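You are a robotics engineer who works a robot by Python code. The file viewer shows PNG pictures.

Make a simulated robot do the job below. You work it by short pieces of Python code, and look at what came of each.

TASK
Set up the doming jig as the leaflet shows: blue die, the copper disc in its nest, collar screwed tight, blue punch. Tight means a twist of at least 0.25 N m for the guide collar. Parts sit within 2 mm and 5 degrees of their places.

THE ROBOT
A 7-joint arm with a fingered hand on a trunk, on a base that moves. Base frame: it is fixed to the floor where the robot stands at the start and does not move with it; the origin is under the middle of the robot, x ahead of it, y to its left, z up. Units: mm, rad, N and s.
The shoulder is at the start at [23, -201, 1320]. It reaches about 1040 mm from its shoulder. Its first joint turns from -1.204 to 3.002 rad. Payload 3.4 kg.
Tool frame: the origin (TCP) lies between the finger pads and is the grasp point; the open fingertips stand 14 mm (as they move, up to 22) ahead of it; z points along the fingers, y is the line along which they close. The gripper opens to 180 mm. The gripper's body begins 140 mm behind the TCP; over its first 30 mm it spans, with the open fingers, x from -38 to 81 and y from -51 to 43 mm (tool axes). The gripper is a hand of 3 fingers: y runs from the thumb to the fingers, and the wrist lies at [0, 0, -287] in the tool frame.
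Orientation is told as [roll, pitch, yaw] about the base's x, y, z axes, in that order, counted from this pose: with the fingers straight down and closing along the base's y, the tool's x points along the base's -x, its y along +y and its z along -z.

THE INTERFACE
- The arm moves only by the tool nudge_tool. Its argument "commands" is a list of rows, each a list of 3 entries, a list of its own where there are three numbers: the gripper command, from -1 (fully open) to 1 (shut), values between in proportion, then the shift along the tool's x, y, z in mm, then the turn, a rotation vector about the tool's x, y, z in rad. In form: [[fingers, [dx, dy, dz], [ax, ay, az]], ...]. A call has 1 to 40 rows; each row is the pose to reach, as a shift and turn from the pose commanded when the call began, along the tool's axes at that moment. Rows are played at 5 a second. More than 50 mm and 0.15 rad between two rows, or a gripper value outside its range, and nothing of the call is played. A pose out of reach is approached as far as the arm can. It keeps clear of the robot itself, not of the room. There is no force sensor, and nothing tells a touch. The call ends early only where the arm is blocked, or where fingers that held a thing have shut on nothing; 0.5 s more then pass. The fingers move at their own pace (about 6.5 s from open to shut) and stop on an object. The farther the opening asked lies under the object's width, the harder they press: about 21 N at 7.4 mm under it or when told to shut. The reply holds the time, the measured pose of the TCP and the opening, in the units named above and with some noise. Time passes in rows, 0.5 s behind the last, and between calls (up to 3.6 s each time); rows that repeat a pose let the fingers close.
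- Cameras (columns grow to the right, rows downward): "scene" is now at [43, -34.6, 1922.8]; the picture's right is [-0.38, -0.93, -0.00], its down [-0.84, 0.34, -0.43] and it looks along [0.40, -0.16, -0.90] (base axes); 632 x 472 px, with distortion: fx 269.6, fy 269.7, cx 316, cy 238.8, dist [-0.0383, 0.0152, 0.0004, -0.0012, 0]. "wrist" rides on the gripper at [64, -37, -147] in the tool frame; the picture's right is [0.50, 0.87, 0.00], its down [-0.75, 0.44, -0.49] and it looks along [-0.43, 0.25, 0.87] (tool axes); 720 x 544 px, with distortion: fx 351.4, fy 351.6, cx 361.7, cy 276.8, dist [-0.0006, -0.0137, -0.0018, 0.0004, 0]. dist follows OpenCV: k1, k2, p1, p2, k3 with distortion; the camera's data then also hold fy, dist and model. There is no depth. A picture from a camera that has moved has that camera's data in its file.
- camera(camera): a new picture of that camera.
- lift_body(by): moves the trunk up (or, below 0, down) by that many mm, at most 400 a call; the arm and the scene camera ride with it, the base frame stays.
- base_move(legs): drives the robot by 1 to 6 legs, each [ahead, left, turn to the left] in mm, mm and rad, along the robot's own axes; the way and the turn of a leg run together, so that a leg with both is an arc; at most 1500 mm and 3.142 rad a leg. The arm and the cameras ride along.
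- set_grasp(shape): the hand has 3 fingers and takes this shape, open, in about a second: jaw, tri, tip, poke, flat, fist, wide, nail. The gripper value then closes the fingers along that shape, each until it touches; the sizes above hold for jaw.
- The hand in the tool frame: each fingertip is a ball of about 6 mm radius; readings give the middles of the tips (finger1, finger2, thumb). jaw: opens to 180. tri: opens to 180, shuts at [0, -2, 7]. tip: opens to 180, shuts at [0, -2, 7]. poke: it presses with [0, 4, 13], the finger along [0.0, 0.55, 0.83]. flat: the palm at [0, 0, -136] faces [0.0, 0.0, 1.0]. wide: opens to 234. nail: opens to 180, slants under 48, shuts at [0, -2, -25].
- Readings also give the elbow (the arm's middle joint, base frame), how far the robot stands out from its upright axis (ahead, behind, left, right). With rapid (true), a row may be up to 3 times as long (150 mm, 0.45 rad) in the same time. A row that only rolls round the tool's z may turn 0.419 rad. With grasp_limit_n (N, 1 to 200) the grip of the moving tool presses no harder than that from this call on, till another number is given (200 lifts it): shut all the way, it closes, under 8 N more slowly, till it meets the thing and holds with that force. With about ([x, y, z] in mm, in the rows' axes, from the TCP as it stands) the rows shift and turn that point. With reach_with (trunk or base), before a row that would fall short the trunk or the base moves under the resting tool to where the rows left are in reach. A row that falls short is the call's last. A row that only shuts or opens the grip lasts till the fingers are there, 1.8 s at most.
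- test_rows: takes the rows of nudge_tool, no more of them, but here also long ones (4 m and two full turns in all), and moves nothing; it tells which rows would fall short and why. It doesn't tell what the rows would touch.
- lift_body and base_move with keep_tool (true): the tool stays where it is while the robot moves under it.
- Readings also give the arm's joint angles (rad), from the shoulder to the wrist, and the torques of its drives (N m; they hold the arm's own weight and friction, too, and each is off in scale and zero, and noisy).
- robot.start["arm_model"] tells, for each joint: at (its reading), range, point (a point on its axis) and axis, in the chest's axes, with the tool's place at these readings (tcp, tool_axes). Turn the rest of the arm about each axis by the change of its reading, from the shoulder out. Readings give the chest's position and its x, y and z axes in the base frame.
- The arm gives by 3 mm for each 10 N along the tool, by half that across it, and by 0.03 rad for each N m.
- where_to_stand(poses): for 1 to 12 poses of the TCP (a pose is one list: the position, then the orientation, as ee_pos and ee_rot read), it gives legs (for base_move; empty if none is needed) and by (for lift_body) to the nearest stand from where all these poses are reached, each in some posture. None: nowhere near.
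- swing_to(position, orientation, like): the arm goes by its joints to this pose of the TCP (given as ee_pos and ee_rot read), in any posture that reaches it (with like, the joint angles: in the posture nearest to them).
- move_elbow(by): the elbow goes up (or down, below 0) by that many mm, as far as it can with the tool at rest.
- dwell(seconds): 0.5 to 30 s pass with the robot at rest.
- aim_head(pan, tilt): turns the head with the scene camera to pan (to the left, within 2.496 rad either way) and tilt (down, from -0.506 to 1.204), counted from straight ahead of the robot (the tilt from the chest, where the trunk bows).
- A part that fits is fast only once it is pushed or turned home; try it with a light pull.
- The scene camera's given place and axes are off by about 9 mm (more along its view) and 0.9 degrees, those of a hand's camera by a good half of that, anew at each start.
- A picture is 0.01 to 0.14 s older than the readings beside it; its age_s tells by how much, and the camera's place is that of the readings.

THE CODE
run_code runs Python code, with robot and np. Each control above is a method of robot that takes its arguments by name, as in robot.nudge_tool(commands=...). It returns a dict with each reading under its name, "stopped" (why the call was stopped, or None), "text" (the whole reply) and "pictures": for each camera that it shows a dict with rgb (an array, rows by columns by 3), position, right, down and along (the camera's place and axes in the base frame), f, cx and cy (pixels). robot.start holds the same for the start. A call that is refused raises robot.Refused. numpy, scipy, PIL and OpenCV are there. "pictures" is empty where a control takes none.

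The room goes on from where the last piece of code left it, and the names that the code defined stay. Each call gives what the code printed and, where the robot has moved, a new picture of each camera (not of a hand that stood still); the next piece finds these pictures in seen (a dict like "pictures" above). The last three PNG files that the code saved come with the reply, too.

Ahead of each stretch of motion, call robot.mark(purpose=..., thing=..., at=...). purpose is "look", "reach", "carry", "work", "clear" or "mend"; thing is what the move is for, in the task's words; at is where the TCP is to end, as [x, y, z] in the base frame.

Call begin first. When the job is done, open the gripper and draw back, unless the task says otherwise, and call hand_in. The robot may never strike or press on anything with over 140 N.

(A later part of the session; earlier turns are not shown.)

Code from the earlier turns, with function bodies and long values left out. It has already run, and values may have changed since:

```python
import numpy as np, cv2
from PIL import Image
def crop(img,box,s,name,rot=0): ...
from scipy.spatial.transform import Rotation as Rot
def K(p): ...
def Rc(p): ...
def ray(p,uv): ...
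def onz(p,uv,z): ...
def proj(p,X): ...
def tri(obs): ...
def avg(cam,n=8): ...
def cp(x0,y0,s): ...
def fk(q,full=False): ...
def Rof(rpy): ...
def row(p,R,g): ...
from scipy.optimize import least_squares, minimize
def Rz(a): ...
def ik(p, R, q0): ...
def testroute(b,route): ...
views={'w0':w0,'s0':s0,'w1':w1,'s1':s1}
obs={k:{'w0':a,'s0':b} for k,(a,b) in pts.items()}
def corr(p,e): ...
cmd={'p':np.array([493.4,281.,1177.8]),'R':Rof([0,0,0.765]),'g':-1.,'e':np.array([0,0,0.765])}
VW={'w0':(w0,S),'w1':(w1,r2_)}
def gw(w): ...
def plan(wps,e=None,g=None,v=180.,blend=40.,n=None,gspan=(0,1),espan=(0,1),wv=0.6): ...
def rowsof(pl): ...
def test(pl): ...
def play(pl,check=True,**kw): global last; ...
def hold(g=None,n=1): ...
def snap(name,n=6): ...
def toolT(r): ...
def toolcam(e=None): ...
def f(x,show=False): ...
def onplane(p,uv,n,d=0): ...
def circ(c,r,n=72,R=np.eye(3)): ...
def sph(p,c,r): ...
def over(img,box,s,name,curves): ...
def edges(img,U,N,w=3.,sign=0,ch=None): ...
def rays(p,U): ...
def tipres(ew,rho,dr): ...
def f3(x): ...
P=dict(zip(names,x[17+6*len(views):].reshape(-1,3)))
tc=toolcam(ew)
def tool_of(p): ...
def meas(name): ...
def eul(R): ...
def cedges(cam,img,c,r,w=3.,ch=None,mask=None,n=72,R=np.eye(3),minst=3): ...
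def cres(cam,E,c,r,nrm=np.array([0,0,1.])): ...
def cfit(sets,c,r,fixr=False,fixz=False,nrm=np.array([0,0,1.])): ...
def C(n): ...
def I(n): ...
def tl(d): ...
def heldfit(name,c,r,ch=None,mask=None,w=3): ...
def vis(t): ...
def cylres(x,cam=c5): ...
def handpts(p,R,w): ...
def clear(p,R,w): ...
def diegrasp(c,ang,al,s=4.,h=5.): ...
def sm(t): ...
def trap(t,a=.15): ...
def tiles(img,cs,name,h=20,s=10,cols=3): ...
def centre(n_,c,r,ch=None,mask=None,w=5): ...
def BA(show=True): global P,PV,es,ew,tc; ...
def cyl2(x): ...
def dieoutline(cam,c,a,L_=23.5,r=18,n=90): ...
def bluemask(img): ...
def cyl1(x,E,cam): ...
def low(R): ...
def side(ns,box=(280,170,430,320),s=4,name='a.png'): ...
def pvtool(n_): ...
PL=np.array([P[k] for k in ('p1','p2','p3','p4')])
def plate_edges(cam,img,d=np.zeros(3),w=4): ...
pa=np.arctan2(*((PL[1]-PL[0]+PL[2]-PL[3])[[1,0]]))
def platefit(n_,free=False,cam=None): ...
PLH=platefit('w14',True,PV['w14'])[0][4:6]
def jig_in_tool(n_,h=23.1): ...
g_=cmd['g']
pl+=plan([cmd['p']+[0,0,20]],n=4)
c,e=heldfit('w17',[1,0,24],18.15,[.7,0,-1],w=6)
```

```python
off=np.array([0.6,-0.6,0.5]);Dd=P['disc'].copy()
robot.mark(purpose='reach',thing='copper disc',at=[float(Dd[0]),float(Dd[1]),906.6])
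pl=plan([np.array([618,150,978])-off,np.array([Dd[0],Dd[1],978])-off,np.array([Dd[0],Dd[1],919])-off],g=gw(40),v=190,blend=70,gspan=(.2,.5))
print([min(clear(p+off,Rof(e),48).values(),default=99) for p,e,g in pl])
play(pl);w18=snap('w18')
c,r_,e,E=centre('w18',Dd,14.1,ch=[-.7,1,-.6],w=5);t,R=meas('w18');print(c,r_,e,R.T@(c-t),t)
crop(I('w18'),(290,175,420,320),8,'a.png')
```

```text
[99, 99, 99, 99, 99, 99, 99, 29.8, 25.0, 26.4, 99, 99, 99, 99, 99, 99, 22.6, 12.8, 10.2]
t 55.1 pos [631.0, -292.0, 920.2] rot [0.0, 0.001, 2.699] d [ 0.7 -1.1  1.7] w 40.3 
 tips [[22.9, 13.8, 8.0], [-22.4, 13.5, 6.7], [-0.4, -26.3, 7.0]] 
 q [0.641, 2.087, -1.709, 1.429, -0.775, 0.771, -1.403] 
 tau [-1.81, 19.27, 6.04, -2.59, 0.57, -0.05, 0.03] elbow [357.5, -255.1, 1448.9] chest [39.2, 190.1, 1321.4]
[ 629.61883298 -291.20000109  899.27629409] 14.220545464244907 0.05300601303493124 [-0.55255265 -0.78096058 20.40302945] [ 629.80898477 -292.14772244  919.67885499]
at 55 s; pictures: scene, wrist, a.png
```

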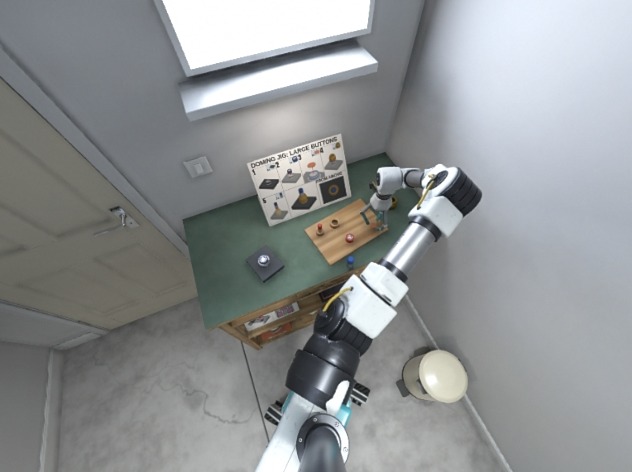

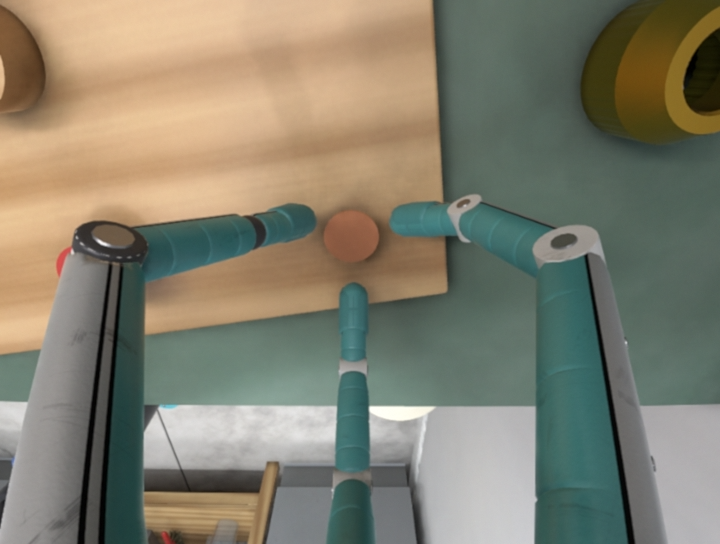

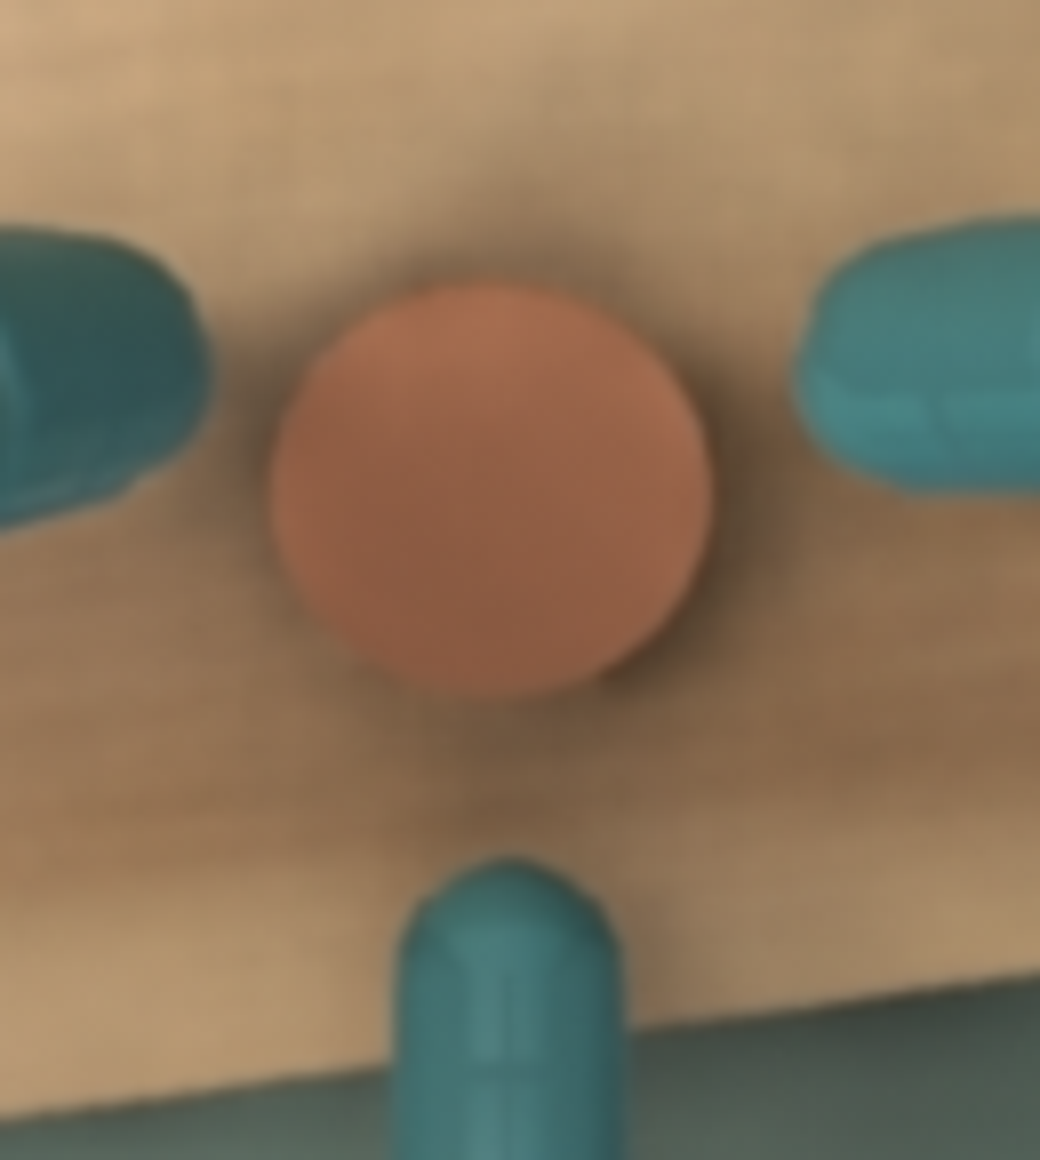

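```python
ft=tiles(w18['rgb'],[(446,291)],'b.png',h=16,s=12,cols=1)
views['w18']=w18;obs['disc']['w18']=proj(C('w18'),c)[0]
DE={}
for n_ in ('w6','w7','w11','w13','w18'):
    cam=PV[n_] if n_ in PV else C(n_);cc=Dd if n_ in PV else c
    E=cedges(cam,I(n_),cc,14.2,w=2.5,ch=[-.7,1,-.45]);DE[n_]=E
    def g(x):
        R_=np.stack([cres(cam,E,np.r_[x[:2],cc[2]+dz],x[2]) for dz in np.linspace(-.5,.5,5)*x[3]]);return np.r_[R_.min(0),(x[3]-1.5)*.02]
    s=least_squares(g,[cc[0],cc[1],14,1.5],loss='soft_l1',f_scale=.1);print(n_,s.x.round(2),np.median(np.abs(s.fun)).round(3))
Image.fromarray(np.hstack([cv2.resize(I(n_)[y-22:y+22,x-26:x+26],None,fx=11,fy=11,interpolation=cv2.INTER_CUBIC) for n_,x,y in (('w7',487,412),('w11',480,402))])).save('a.png')
crop(I('w18'),(570,0,720,160),6,'c.png')
```

```text
w6 [ 631.14 -291.02   13.74    1.39] 0.15
w7 [ 631.11 -291.1    13.56    1.54] 0.248
w11 [ 630.99 -291.46   13.99    1.17] 0.1
w13 [ 630.91 -291.33   14.      1.15] 0.096
w18 [ 629.68 -291.19   14.15    0.66] 0.054
at 55 s; pictures: b.png, a.png, c.png
```

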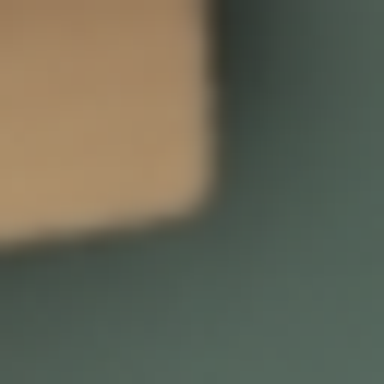

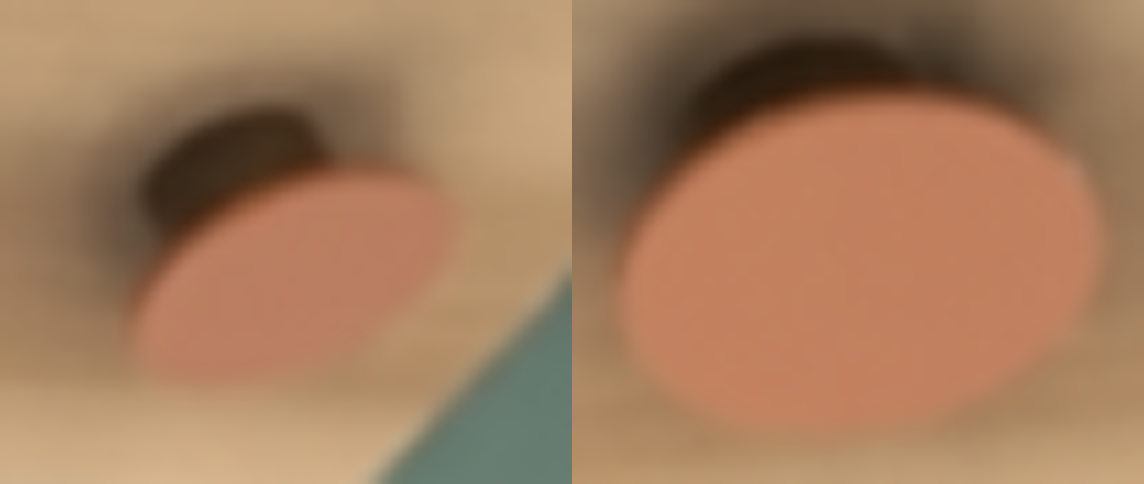

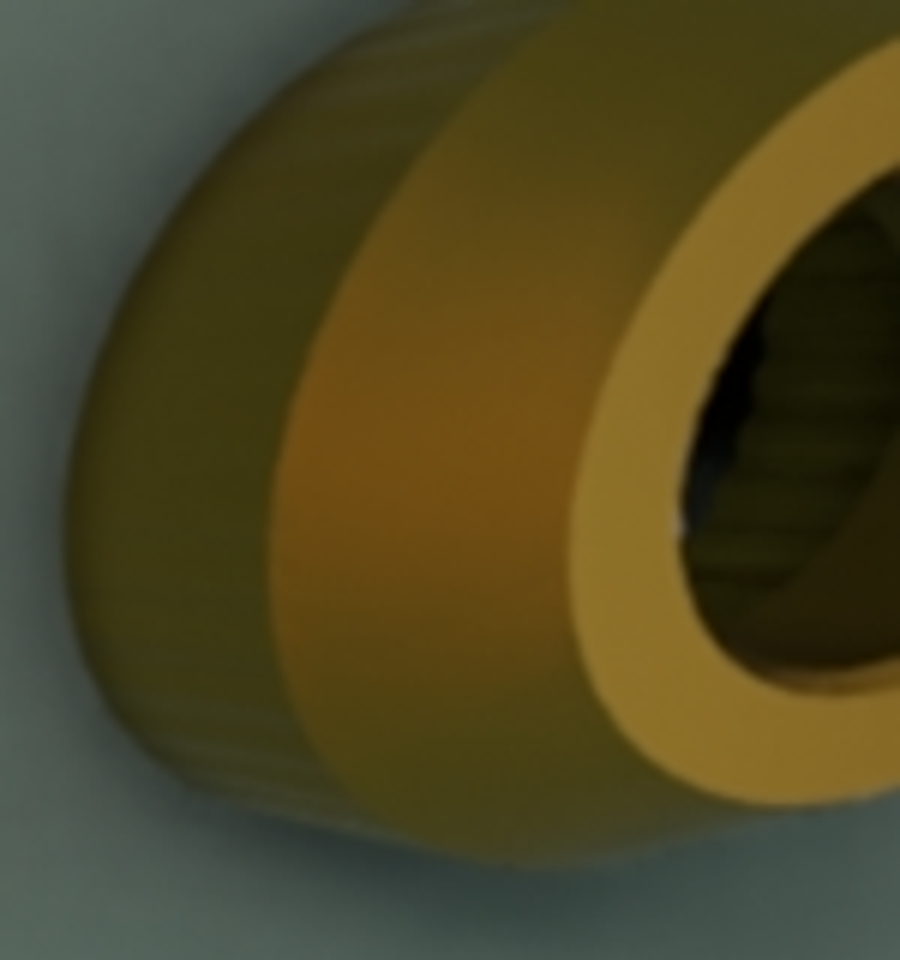

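```python
obs['b3']['w18']=ft(212,213)
pl=plan([tl([-0.3,-0.9,12.0])],n=4,g=gw(36))
pl+=[(pl[-1][0],pl[-1][1],1.)]*3
play(pl,grasp_limit_n=4);w19=snap('w19')
print(heldfit('w19',[0,0,7.5],14.15,[-.7,1,-.45],w=4))
crop(I('w19'),(290,175,420,320),8,'a.png')
```

```text
STOPPED time: 57.8
ee_pos: [630.9, -290.2, 907.8]
ee_rot: [0.0, 0.001, 2.699]
width: 19.6
shape: jaw
fingertips: [[10.0, 5.9, 5.5], [-9.4, 5.5, 6.6], [0.4, -12.6, 4.8]]
joint angles: [0.642, 2.065, -1.724, 1.422, -0.773, 0.752, -1.401]
joint torques: [-1.38, 18.26, 5.69, -1.65, 0.71, -0.14, -0.07]
elbow: [362.8, -259.2, 1443.7]
joints allow a turn about the tool's z of: [5.76, -1.745]
trunk travel left (down, up): [-427.0, 115.0]
robot x, y, heading: [31.2, 195.7, 0.76]
stands out: [292.0, 284.0, 271.0, 860.0]
chest position: [38.9, 190.2, 1321.4]
chest axes: [[0.7212, 0.6927, -0.0081], [-0.6926, 0.7213, 0.007], [0.0107, 0.0005, 0.9999]]
head pan, tilt: [-1.098, 1.051]
stopped in row 7: the held thing left the tool; the commanded pose is now the measured one
t 57.8 pos [630.9, -290.2, 907.8] rot [0.0, 0.001, 2.699] d [ 0.5 -0.3  1.3] w 19.6 
 tips [[10.0, 5.9, 5.5], [-9.4, 5.5, 6.6], [0.4, -12.6, 4.8]] 
 q [0.642, 2.065, -1.724, 1.422, -0.773, 0.752, -1.401] 
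 tau [-1.38, 18.26, 5.69, -1.65, 0.71, -0.14, -0.07] elbow [362.8, -259.2, 1443.7] chest [38.9, 190.2, 1321.4]
(array([  67.28,  -46.47, -148.03]), np.float64(0.0))
at 58 s; pictures: scene, wrist, a.png
```

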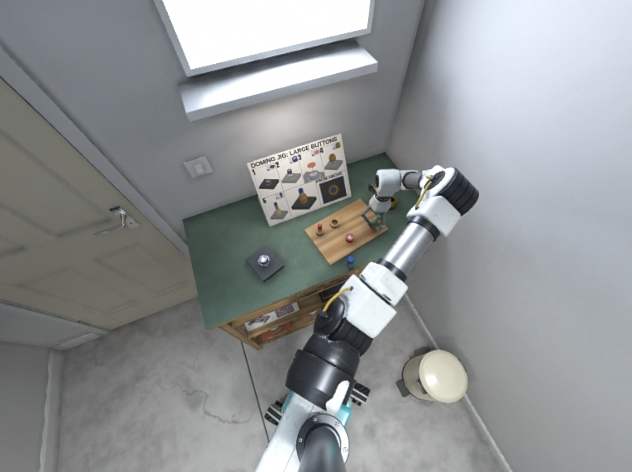

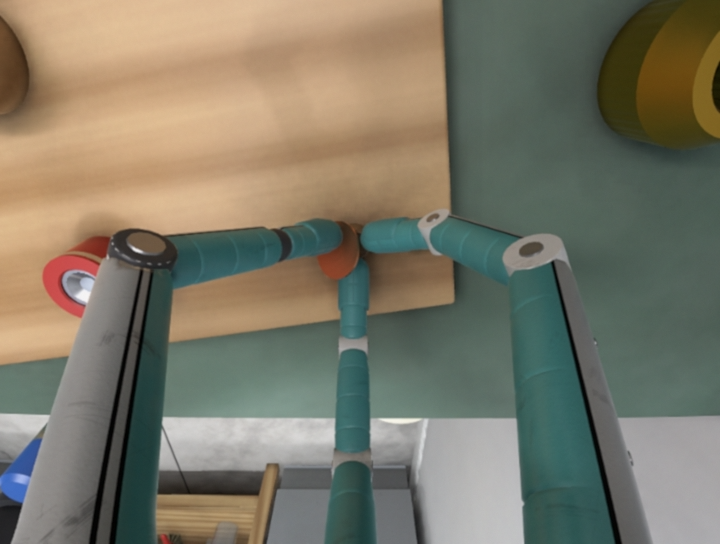

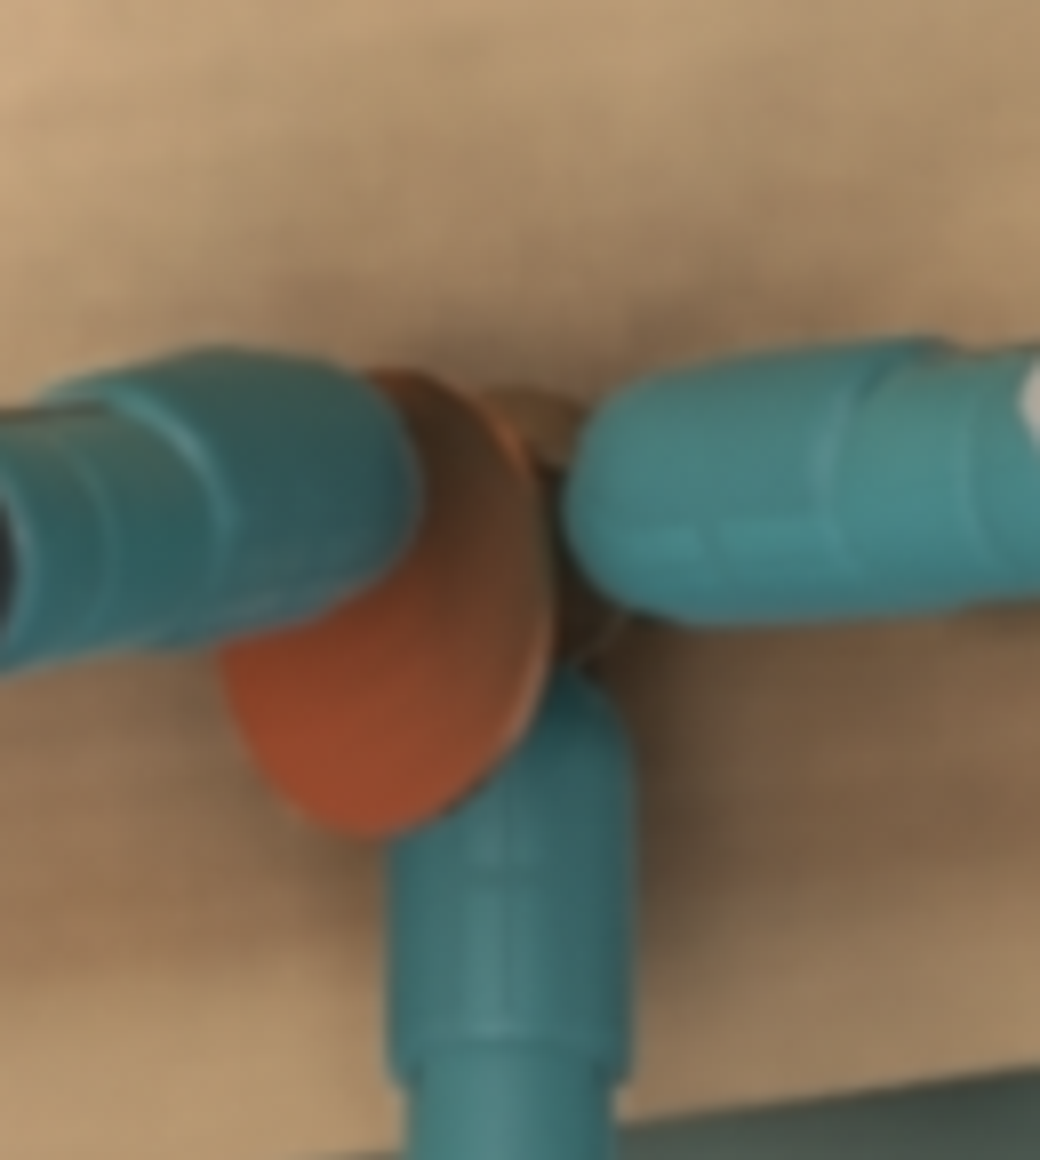

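```python
cmd.update(p=np.array(last['ee_pos'],float),e=np.array([0,0.001,2.699]),R=Rof(last['ee_rot']))
w19b=snap('w19b',12)
side(['w19','w19b'],(305,205,395,295),7)
f19=cp(290,175,8)
E19=np.array([f19(*u) for u in [(365,370),(420,372),(470,397),(515,445),(545,520),(554,610),(545,690),(515,750),(470,797),(420,827),(370,836),(310,818),(262,772),(232,710),(218,655)]])
def discres(x,E,cam,r=14.1):
    n=np.array([x[3],x[4],-1.]);n/=np.linalg.norm(n);u=np.cross(n,[1,0,0]);u/=np.linalg.norm(u)
    U=proj(cam,circ(x[:3],r,2880,np.c_[u,np.cross(n,u),n]));return np.array([np.min(np.linalg.norm(U-e,axis=1)) for e in E])
for n0 in ((0,-1.2),(1.5,0.5)):
    s=least_squares(discres,[-2,-5,7,*n0],args=(E19,tc),diff_step=1e-2);n=np.r_[s.x[3:],-1];print(s.x[:3],n/np.linalg.norm(n),s.fun.max())
crop(I('w19b'),(305,205,395,295),12,'b.png')
```

```text
[-5.02316629 -6.05739918  7.11949735] [-0.00580788 -0.73342556 -0.67974497] 0.5031215210713098
[-4.39387767 -5.06605973  6.85197162] [ 0.57998313  0.4992014  -0.6437527 ] 0.5100952388037046
at 58 s; pictures: a.png, b.png
```

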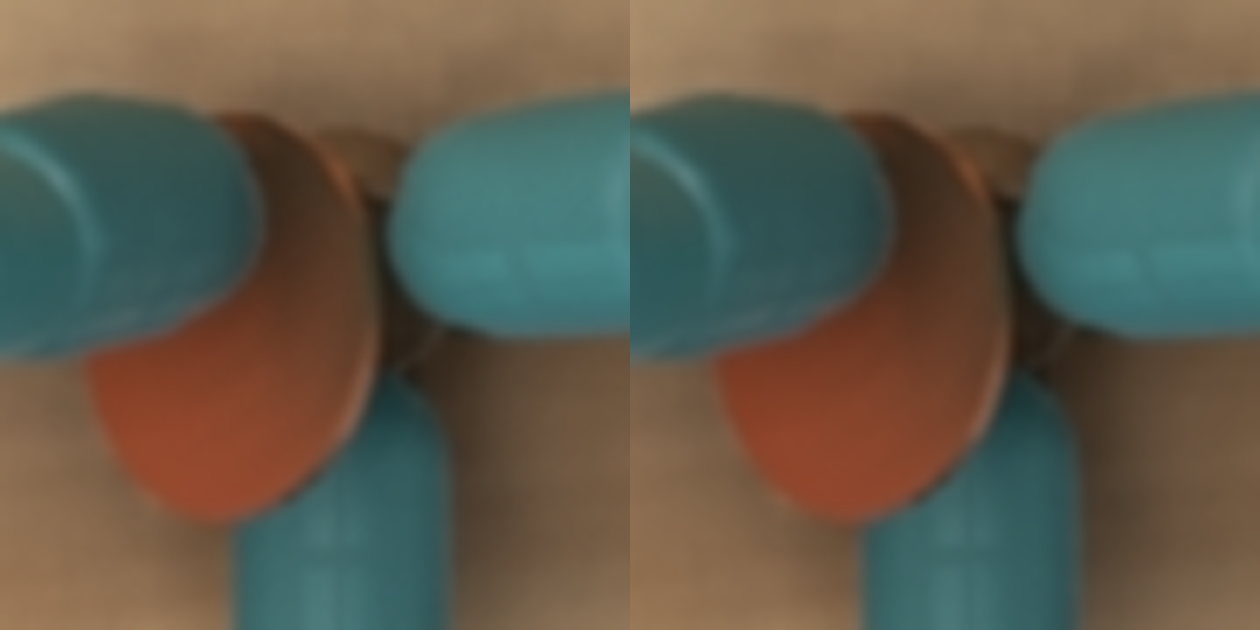

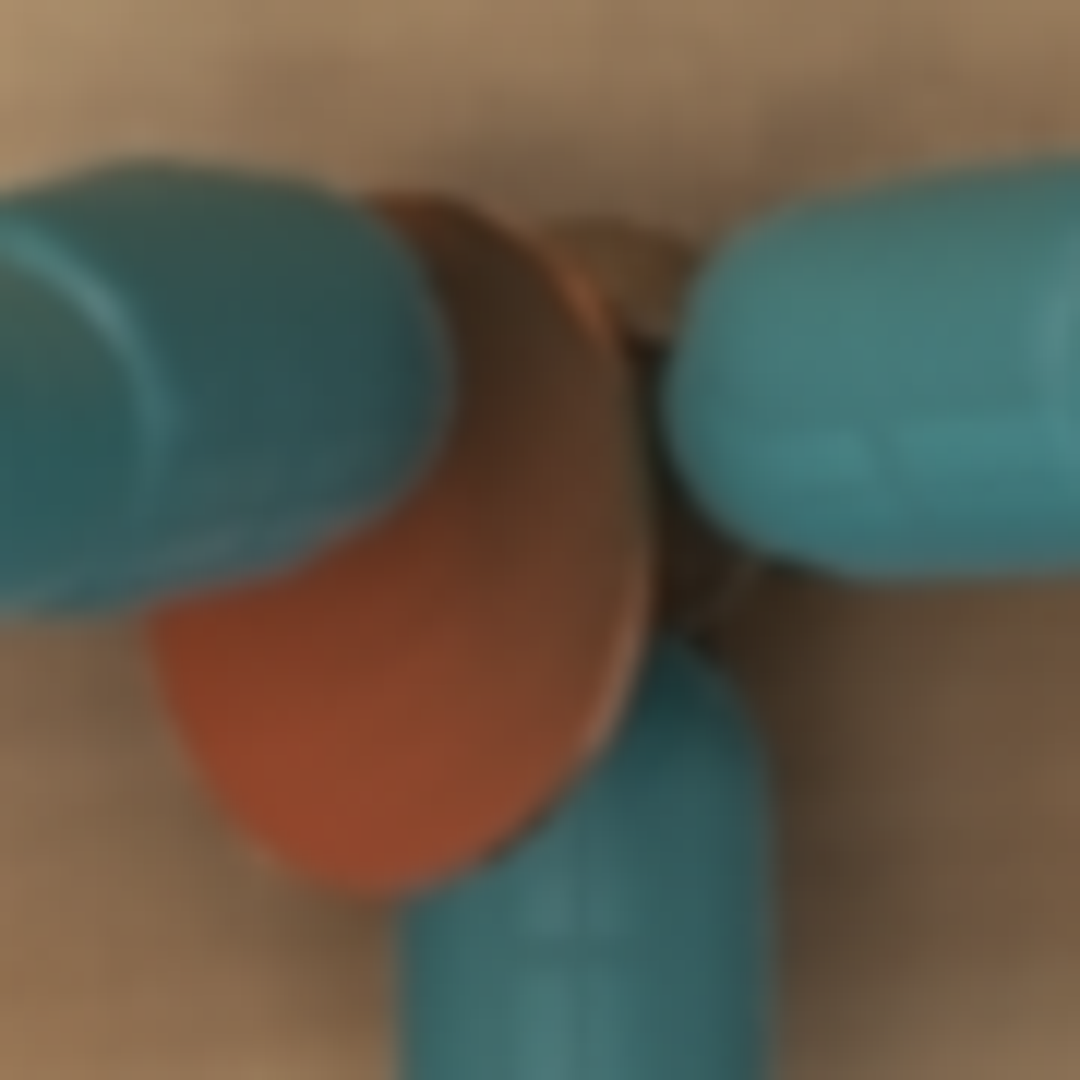

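```python
f11=cp(445,370,12)
Ep=np.array([f11(*u) for u in [(240,222),(270,190),(320,166),(380,157),(435,168),(470,195)]])
def g(x): return np.r_[cres(PV['w11'],Ep,[x[0],x[1],888.2],x[2]),(x[:2]-Dd[:2])*.3]
s=least_squares(g,[631,-291,7.5]);print('peg base',s.x,s.fun.round(2))
t,R=meas('w19');print(t,R.T@(Dd-t))
ft=tiles(I('w19b'),[(454,302)],'b.png',h=16,s=12,cols=1)
# shift between w18 and w19 from board features
A=cv2.cvtColor(I('w18'),cv2.COLOR_RGB2GRAY);B_=cv2.cvtColor(I('w19b'),cv2.COLOR_RGB2GRAY)
pk=np.array([0,0,8.6])
over(I('w19b'),(305,205,395,295),12,'a.png',[proj(tc,circ(pk,7.5)),proj(tc,circ(pk+[0,0,10.5],7.5))]+[proj(tc,sph(tc,t_,6)) for t_ in last['fingertips']])
```

```text
peg base [ 631.37814728 -290.96395514    7.31664243] [-0.06  0.05  0.03  0.04  0.02 -0.08  0.15  0.16]
[ 631.39163908 -290.44270818  908.54697714] [0.01082955 1.16276781 9.27143866]
at 58 s; pictures: b.png, a.png
```

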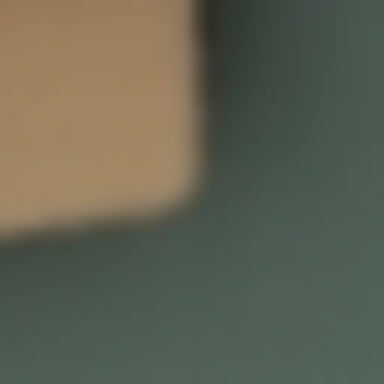

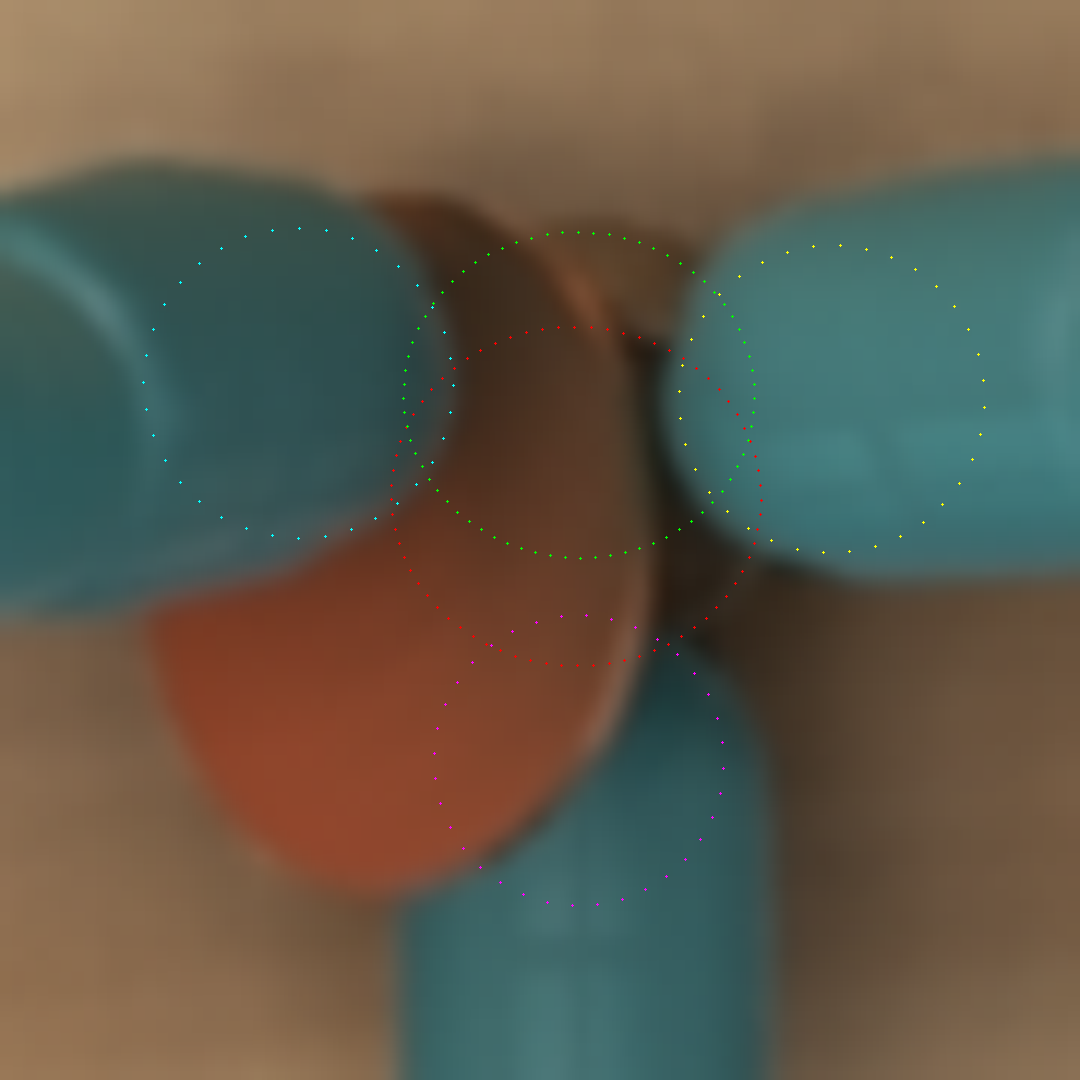

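```python
robot.mark(purpose='mend',thing='copper disc',at=[float(v) for v in tl([3,15,-4])])
PEG0=cmd['p'].copy();e0=cmd['e'].copy()
pl=[(tl([0,0.8+(w-13)/2,-1.7]),e0,gw(w)) for w in (16,19.2,22.4,25.6,28.8)]
play(pl,grasp_limit_n=3);w20=snap('w20')
crop(I('w20'),(290,195,400,305),10,'a.png')
```

```text
t 59.8 pos [628.0, -297.4, 909.6] rot [-0.002, -0.001, 2.699] d [0.8 0.7 0.1] w 29.6 
 tips [[14.6, 9.6, 5.8], [-13.6, 8.5, 5.7], [-0.1, -20.7, 6.1]] 
 q [0.656, 2.073, -1.744, 1.417, -0.761, 0.756, -1.424] 
 tau [-2.12, 19.65, 4.9, -2.17, 0.47, -0.14, -0.01] elbow [357.6, -257.9, 1445.4] chest [39.0, 190.4, 1321.4]
at 60 s; pictures: scene, wrist, a.png
```

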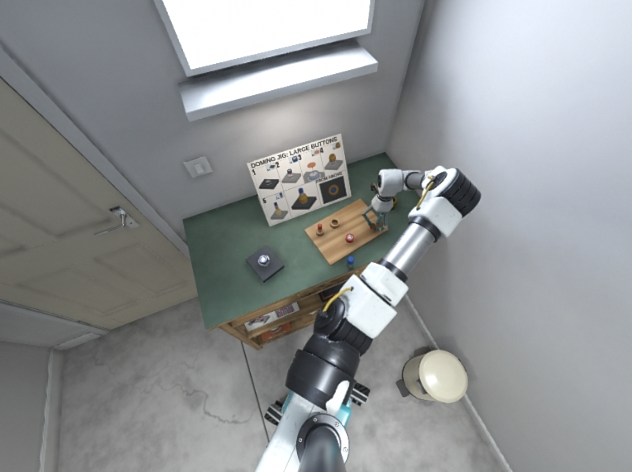

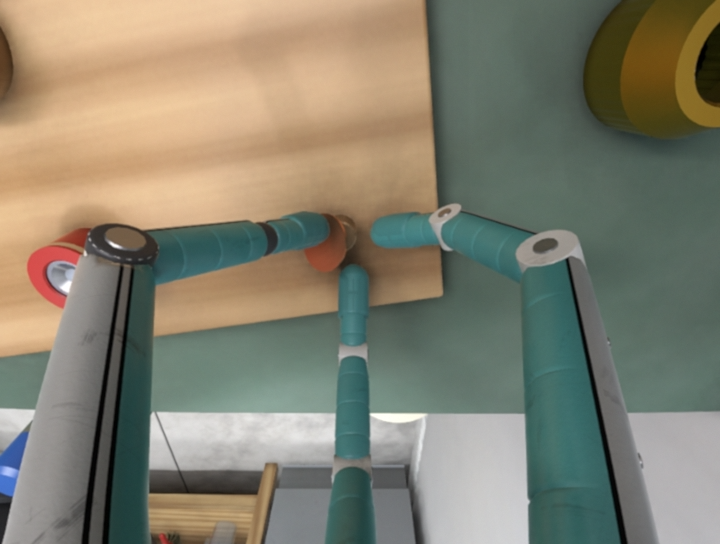

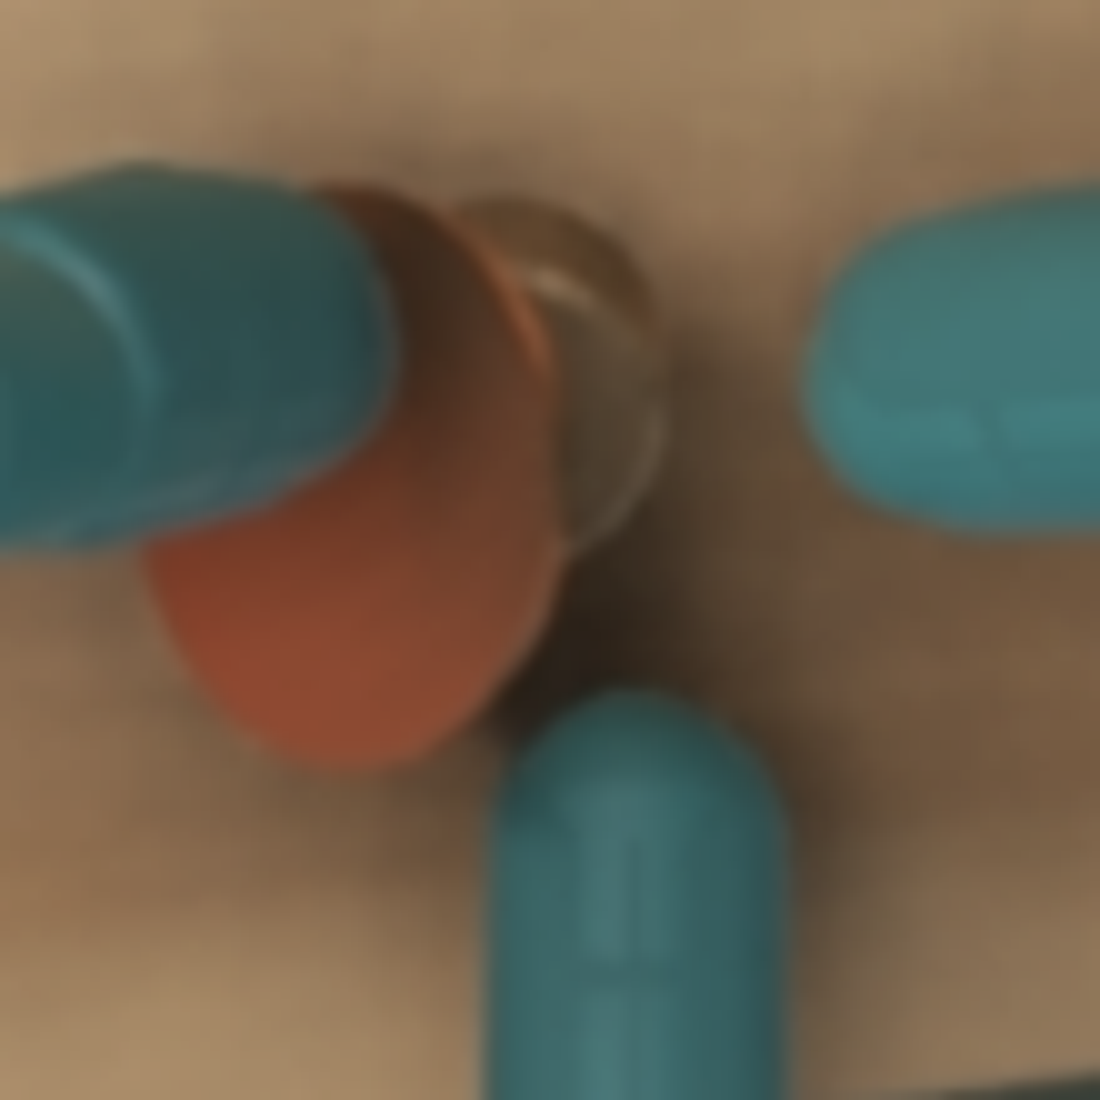

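```python
f20=cp(290,195,10)
E20=np.array([f20(*u) for u in [(310,187),(360,181),(430,205),(495,258),(545,340),(570,450),(568,555),(535,650),(480,722),(420,760),(350,774),(270,752),(205,695),(165,620),(140,550)]])
s=least_squares(discres,[-5,-14,9,0.01,-1.1],args=(E20,tc),diff_step=1e-2);n=np.r_[s.x[3:],-1];print(s.x[:3],n/np.linalg.norm(n),s.fun.max())
Ept=np.array([f20(*u) for u in [(540,265),(600,287),(645,330),(668,400),(658,475),(625,525),(580,556)]]);Epb=np.array([f20(*u) for u in [(470,203),(520,196),(580,212),(630,255),(655,305)]])
def g(x): return np.r_[cres(tc,Ept,x[:3],x[3]),cres(tc,Epb,x[:3]+[0,0,x[4]],x[3]),(x[2]-10.9)*.3]
s=least_squares(g,[0,-8,11,7.3,10.3]);print(s.x,np.abs(s.fun).max())
w20b=snap('w20b');side(['w20','w20b'],(290,195,400,305),5.5)
```

```text
[ -4.864945   -13.09501548   7.49705018] [-0.02447944 -0.67450876 -0.73786089] 0.22959218209431712
[ 0.44652488 -7.57986647 10.88521284  8.26428748  8.37885099] 0.2908508266009271
at 60 s; pictures: a.png
```

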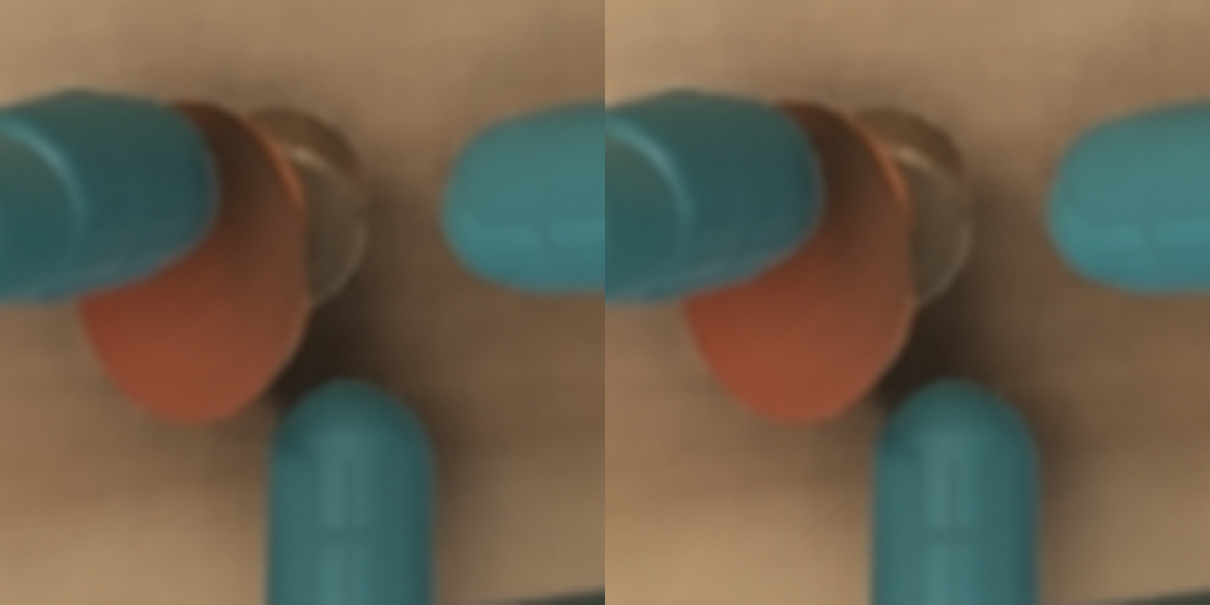

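```python
pl=[(tl([x_,y_,z_]),e0,gw(w)) for x_,y_,z_,w in [(0,2.4,-.4,32.2),(0,4.9,-.8,35.6),(.2,6.2,-1.2,35.6),(.6,7.5,-1.4,35.6),(1.2,8.8,-1.5,35.6)]]
play(pl);w21=snap('w21')
crop(I('w21'),(275,185,385,295),10,'a.png')
```

```text
t 61.3 pos [626.7, -304.6, 911.9] rot [-0.004, -0.001, 2.7] d [2.2 1.9 0.9] w 36.5 
 tips [[21.4, 12.1, 6.9], [-21.9, 12.2, 7.7], [-0.3, -25.9, 8.4]] 
 q [0.672, 2.08, -1.765, 1.408, -0.747, 0.761, -1.452] 
 tau [-2.73, 20.31, 4.35, -3.25, 0.05, 0.04, -0.09] elbow [355.6, -256.7, 1443.7] chest [39.8, 191.5, 1320.5]
at 61 s; pictures: scene, wrist, a.png
```

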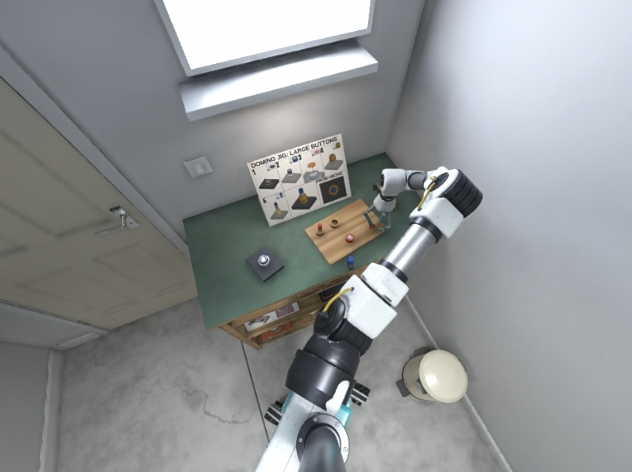

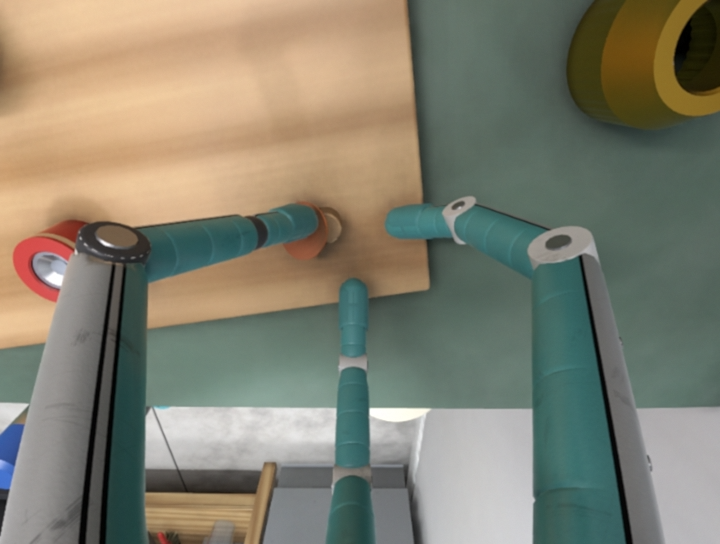

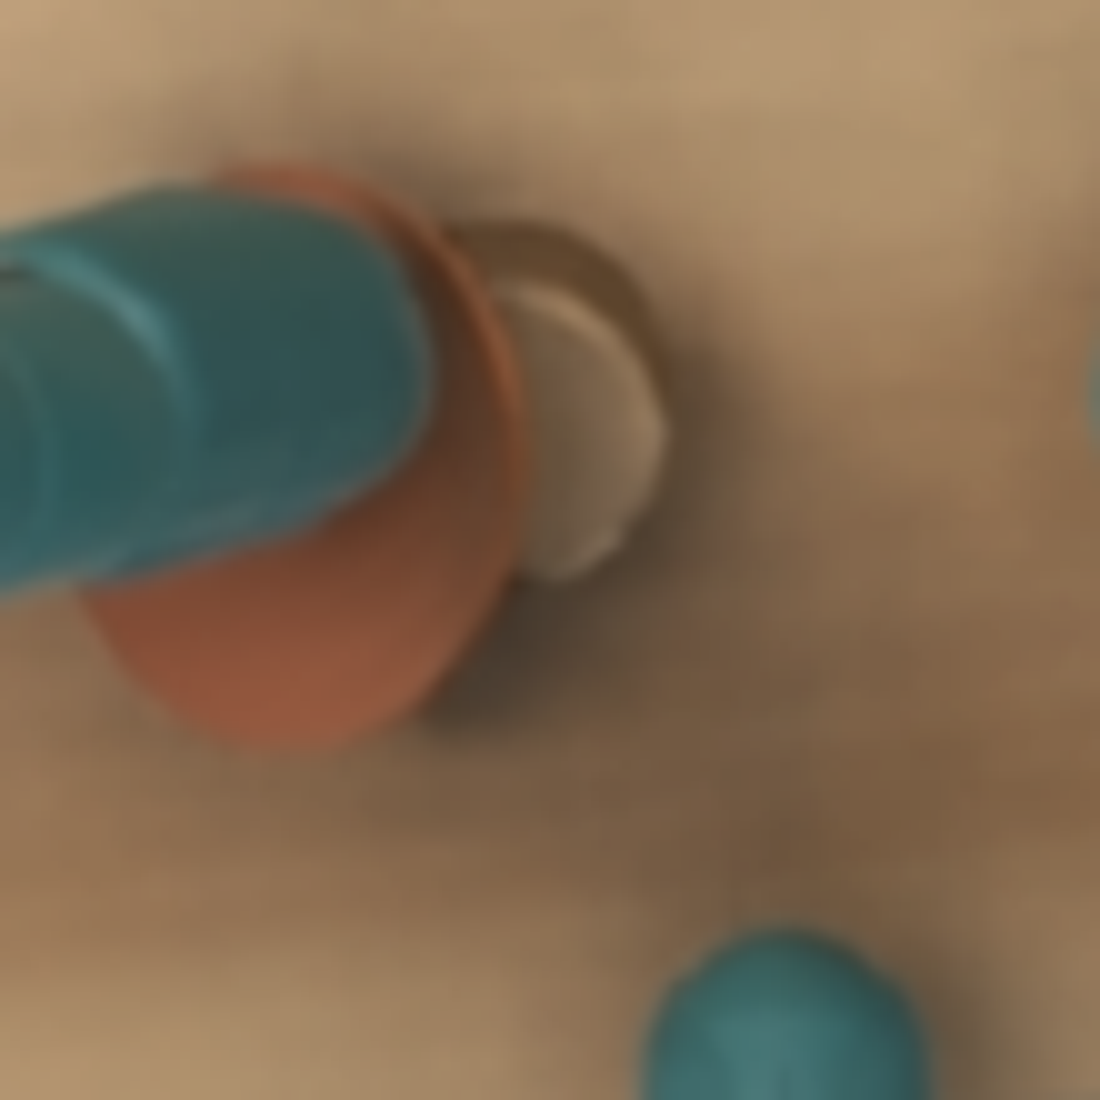

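```python
f21=cp(275,185,10)
E21=np.array([f21(*u) for u in [(215,172),(270,160),(340,170),(420,210),(485,285),(525,390),(532,480),(510,580),(460,665),(390,725),(300,753),(215,738),(140,685),(75,590)]])
s=least_squares(discres,[-5,-24,12,0.01,-.7],args=(E21,tc),diff_step=1e-2);n=np.r_[s.x[3:],-1];n/=np.linalg.norm(n);print(s.x[:3],n,s.fun.max(),(np.array(last['fingertips'][2])-s.x[:3])@n)
Ept=np.array([f21(*u) for u in [(510,283),(570,297),(630,345),(668,425),(655,495),(615,555),(555,581)]]);Epb=np.array([f21(*u) for u in [(460,224),(520,217),(590,243),(640,295),(668,360)]])
def g(x): return np.r_[cres(tc,Ept,x[:3],x[3]),cres(tc,Epb,x[:3]+[0,0,x[4]],x[3]),(x[2]-12.8)*.3]
s=least_squares(g,[0,-15,12,8,10.3]);print(s.x,np.abs(s.fun).max());print(meas('w21')[0])
```

```text
[ -6.32448398 -24.33566156  12.2274741 ] [ 0.08847764 -0.55047782 -0.83014811] 0.37859696655694386 4.571536135549051
[ -0.33332636 -15.64705347  12.78274493   8.08607493   8.88079446] 0.25441792549775233
[ 625.58158691 -306.63249604  911.83421736]
at 61 s; pictures: none, as the robot has not moved
```

```python
pl=[(tl(d),e0,cmd['g']) for d in [(0.2,.7,-.6),(.5,1.8,-1.0),(1,3,-1.0),(1.5,4.2,-1.0)]]
play(pl);w22=snap('w22')
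crop(I('w22'),(270,180,380,290),10,'a.png')
```

```text
t 62.8 pos [624.9, -307.5, 913.2] rot [-0.006, -0.002, 2.698] d [0.9 3.5 1.2] w 34.6 
 tips [[21.4, 12.1, 6.9], [-21.9, 12.2, 7.7], [0.2, -24.9, 8.0]] 
 q [0.682, 2.082, -1.775, 1.396, -0.735, 0.77, -1.47] 
 tau [-3.87, 18.86, 1.9, -3.53, -0.6, -0.2, -0.03] elbow [353.1, -260.6, 1442.1] chest [38.6, 191.6, 1320.2]
at 63 s; pictures: scene, wrist, a.png
```

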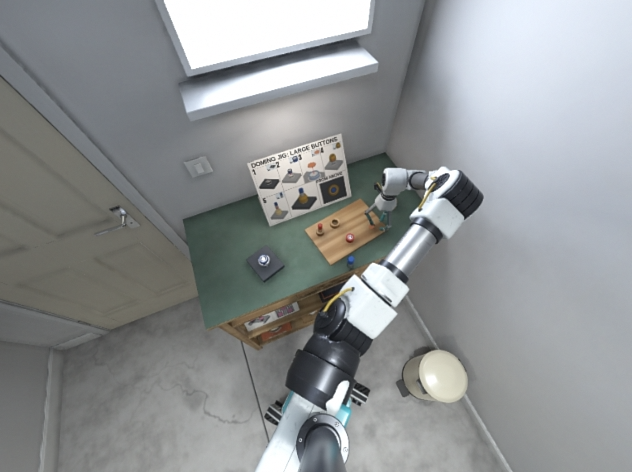

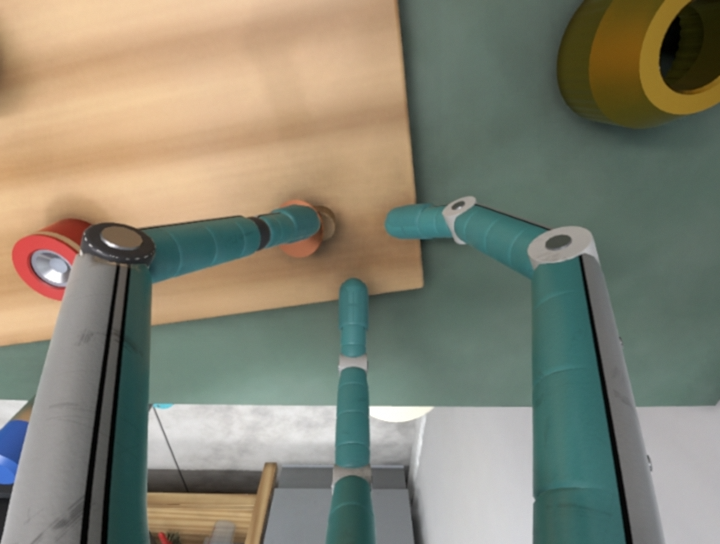

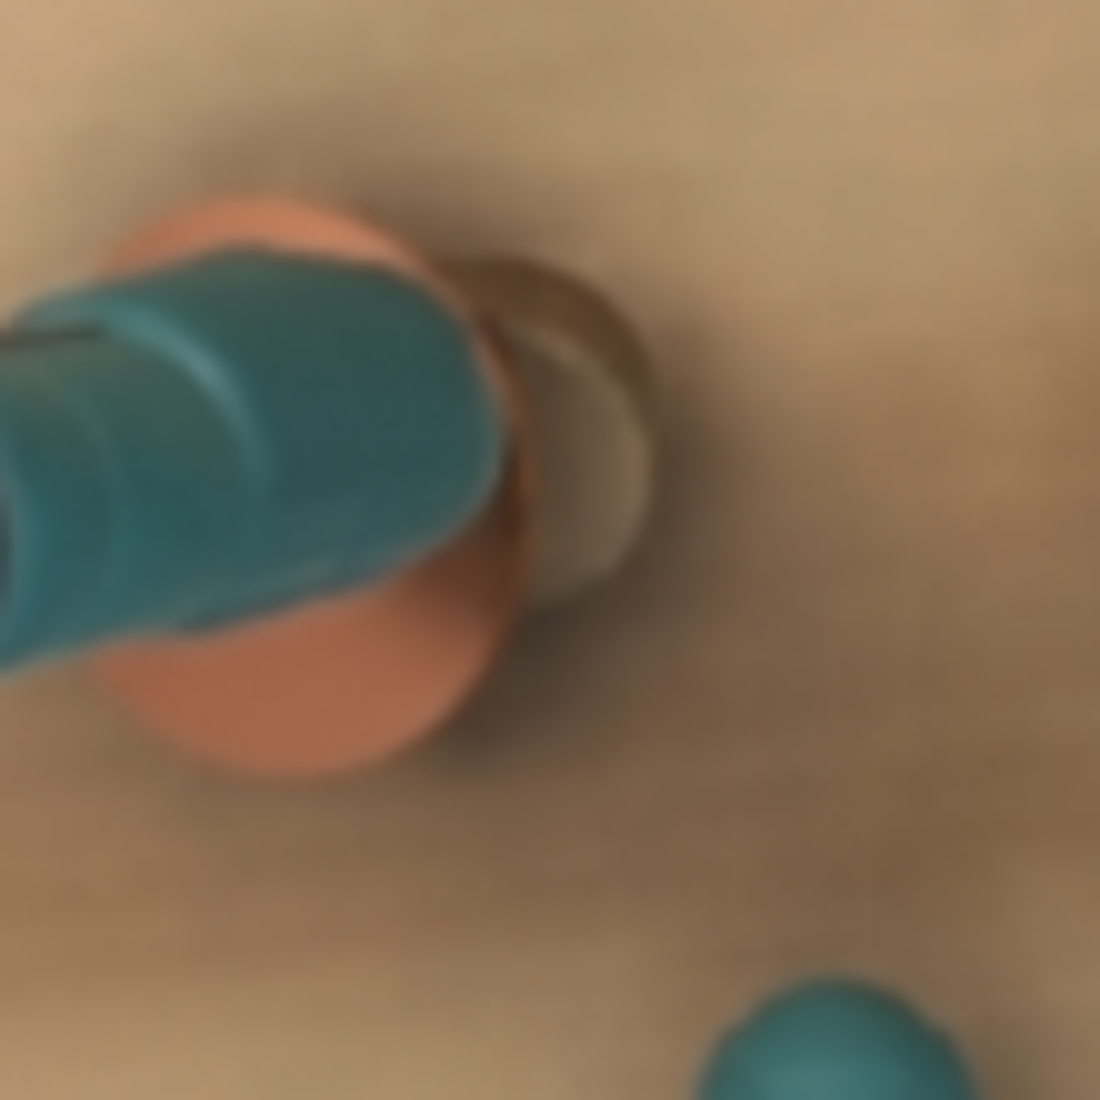

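```python
f22=cp(270,180,10)
E22=np.array([f22(*u) for u in [(100,268),(160,218),(250,194),(340,210),(420,255),(490,330),(535,440),(535,560),(505,650),(440,730),(370,767),(290,778),(200,755),(130,708),(90,660)]])
s=least_squares(discres,[-5,-27,12,0.01,-.4],args=(E22,tc),diff_step=1e-2);n=np.r_[s.x[3:],-1];n/=np.linalg.norm(n);print(s.x[:3],n,s.fun.max(),(np.array(last['fingertips'][2])-s.x[:3])@n)
Ept=np.array([f22(*u) for u in [(520,323),(580,348),(630,400),(653,470),(640,540),(600,590),(545,612)]]);Epb=np.array([f22(*u) for u in [(450,263),(510,257),(570,280),(625,330),(650,385)]])
def g(x): return np.r_[cres(tc,Ept,x[:3],x[3]),cres(tc,Epb,x[:3]+[0,0,x[4]],x[3]),(x[2]-14)*.3]
s=least_squares(g,[0,-19,14,8,10.3]);print(s.x,np.abs(s.fun).max());print(meas('w22')[0])
def jac(q):
    T0=fk(q);Jm=np.zeros((6,7))
    for i in range(7):
        d=np.zeros(7);d[i]=1e-4;T=fk(np.array(q)+d);Jm[:3,i]=(T[:3,3]-T0[:3,3])/1e-4/1000;Jm[3:,i]=Rot.from_matrix(T[:3,:3]@T0[:3,:3].T).as_rotvec()/1e-4
    return np.r_[T0[:3,:3].T@Jm[:3],T0[:3,:3].T@Jm[3:]]
def force(r,refs):
    d=np.array(r['joint torques'])-np.mean([x['joint torques'] for x in refs],0);w_=1/np.array([.7,.7,.5,.5,.12,.12,.05])
    return (-np.linalg.lstsq(jac(r['joint angles'])[:3].T*w_[:,None],d*w_,rcond=None)[0]).round(1)
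for n_ in ('w19','w20','w21','w22'): print(n_,force(VW[n_][1],[VW['w18'][1],VW['w19'][1]]))
```

```text
[ -7.48100554 -26.92204982  13.72476947] [ 0.06545431 -0.41584493 -0.90707703] 0.30731150529587037 4.85470260040426
[ -1.61823787 -18.57513299  13.97728758   8.06796998   8.18044104] 0.25208277553923697
[ 624.66790815 -309.16119191  914.66561721]
w19 [-0.   0.5 -1.1]
w20 [-0.2 -1.1 -0.2]
w21 [ 0.1 -3.1  0.5]
w22 [-0.9 -5.3 -5.5]
at 63 s; pictures: none, as the robot has not moved
```

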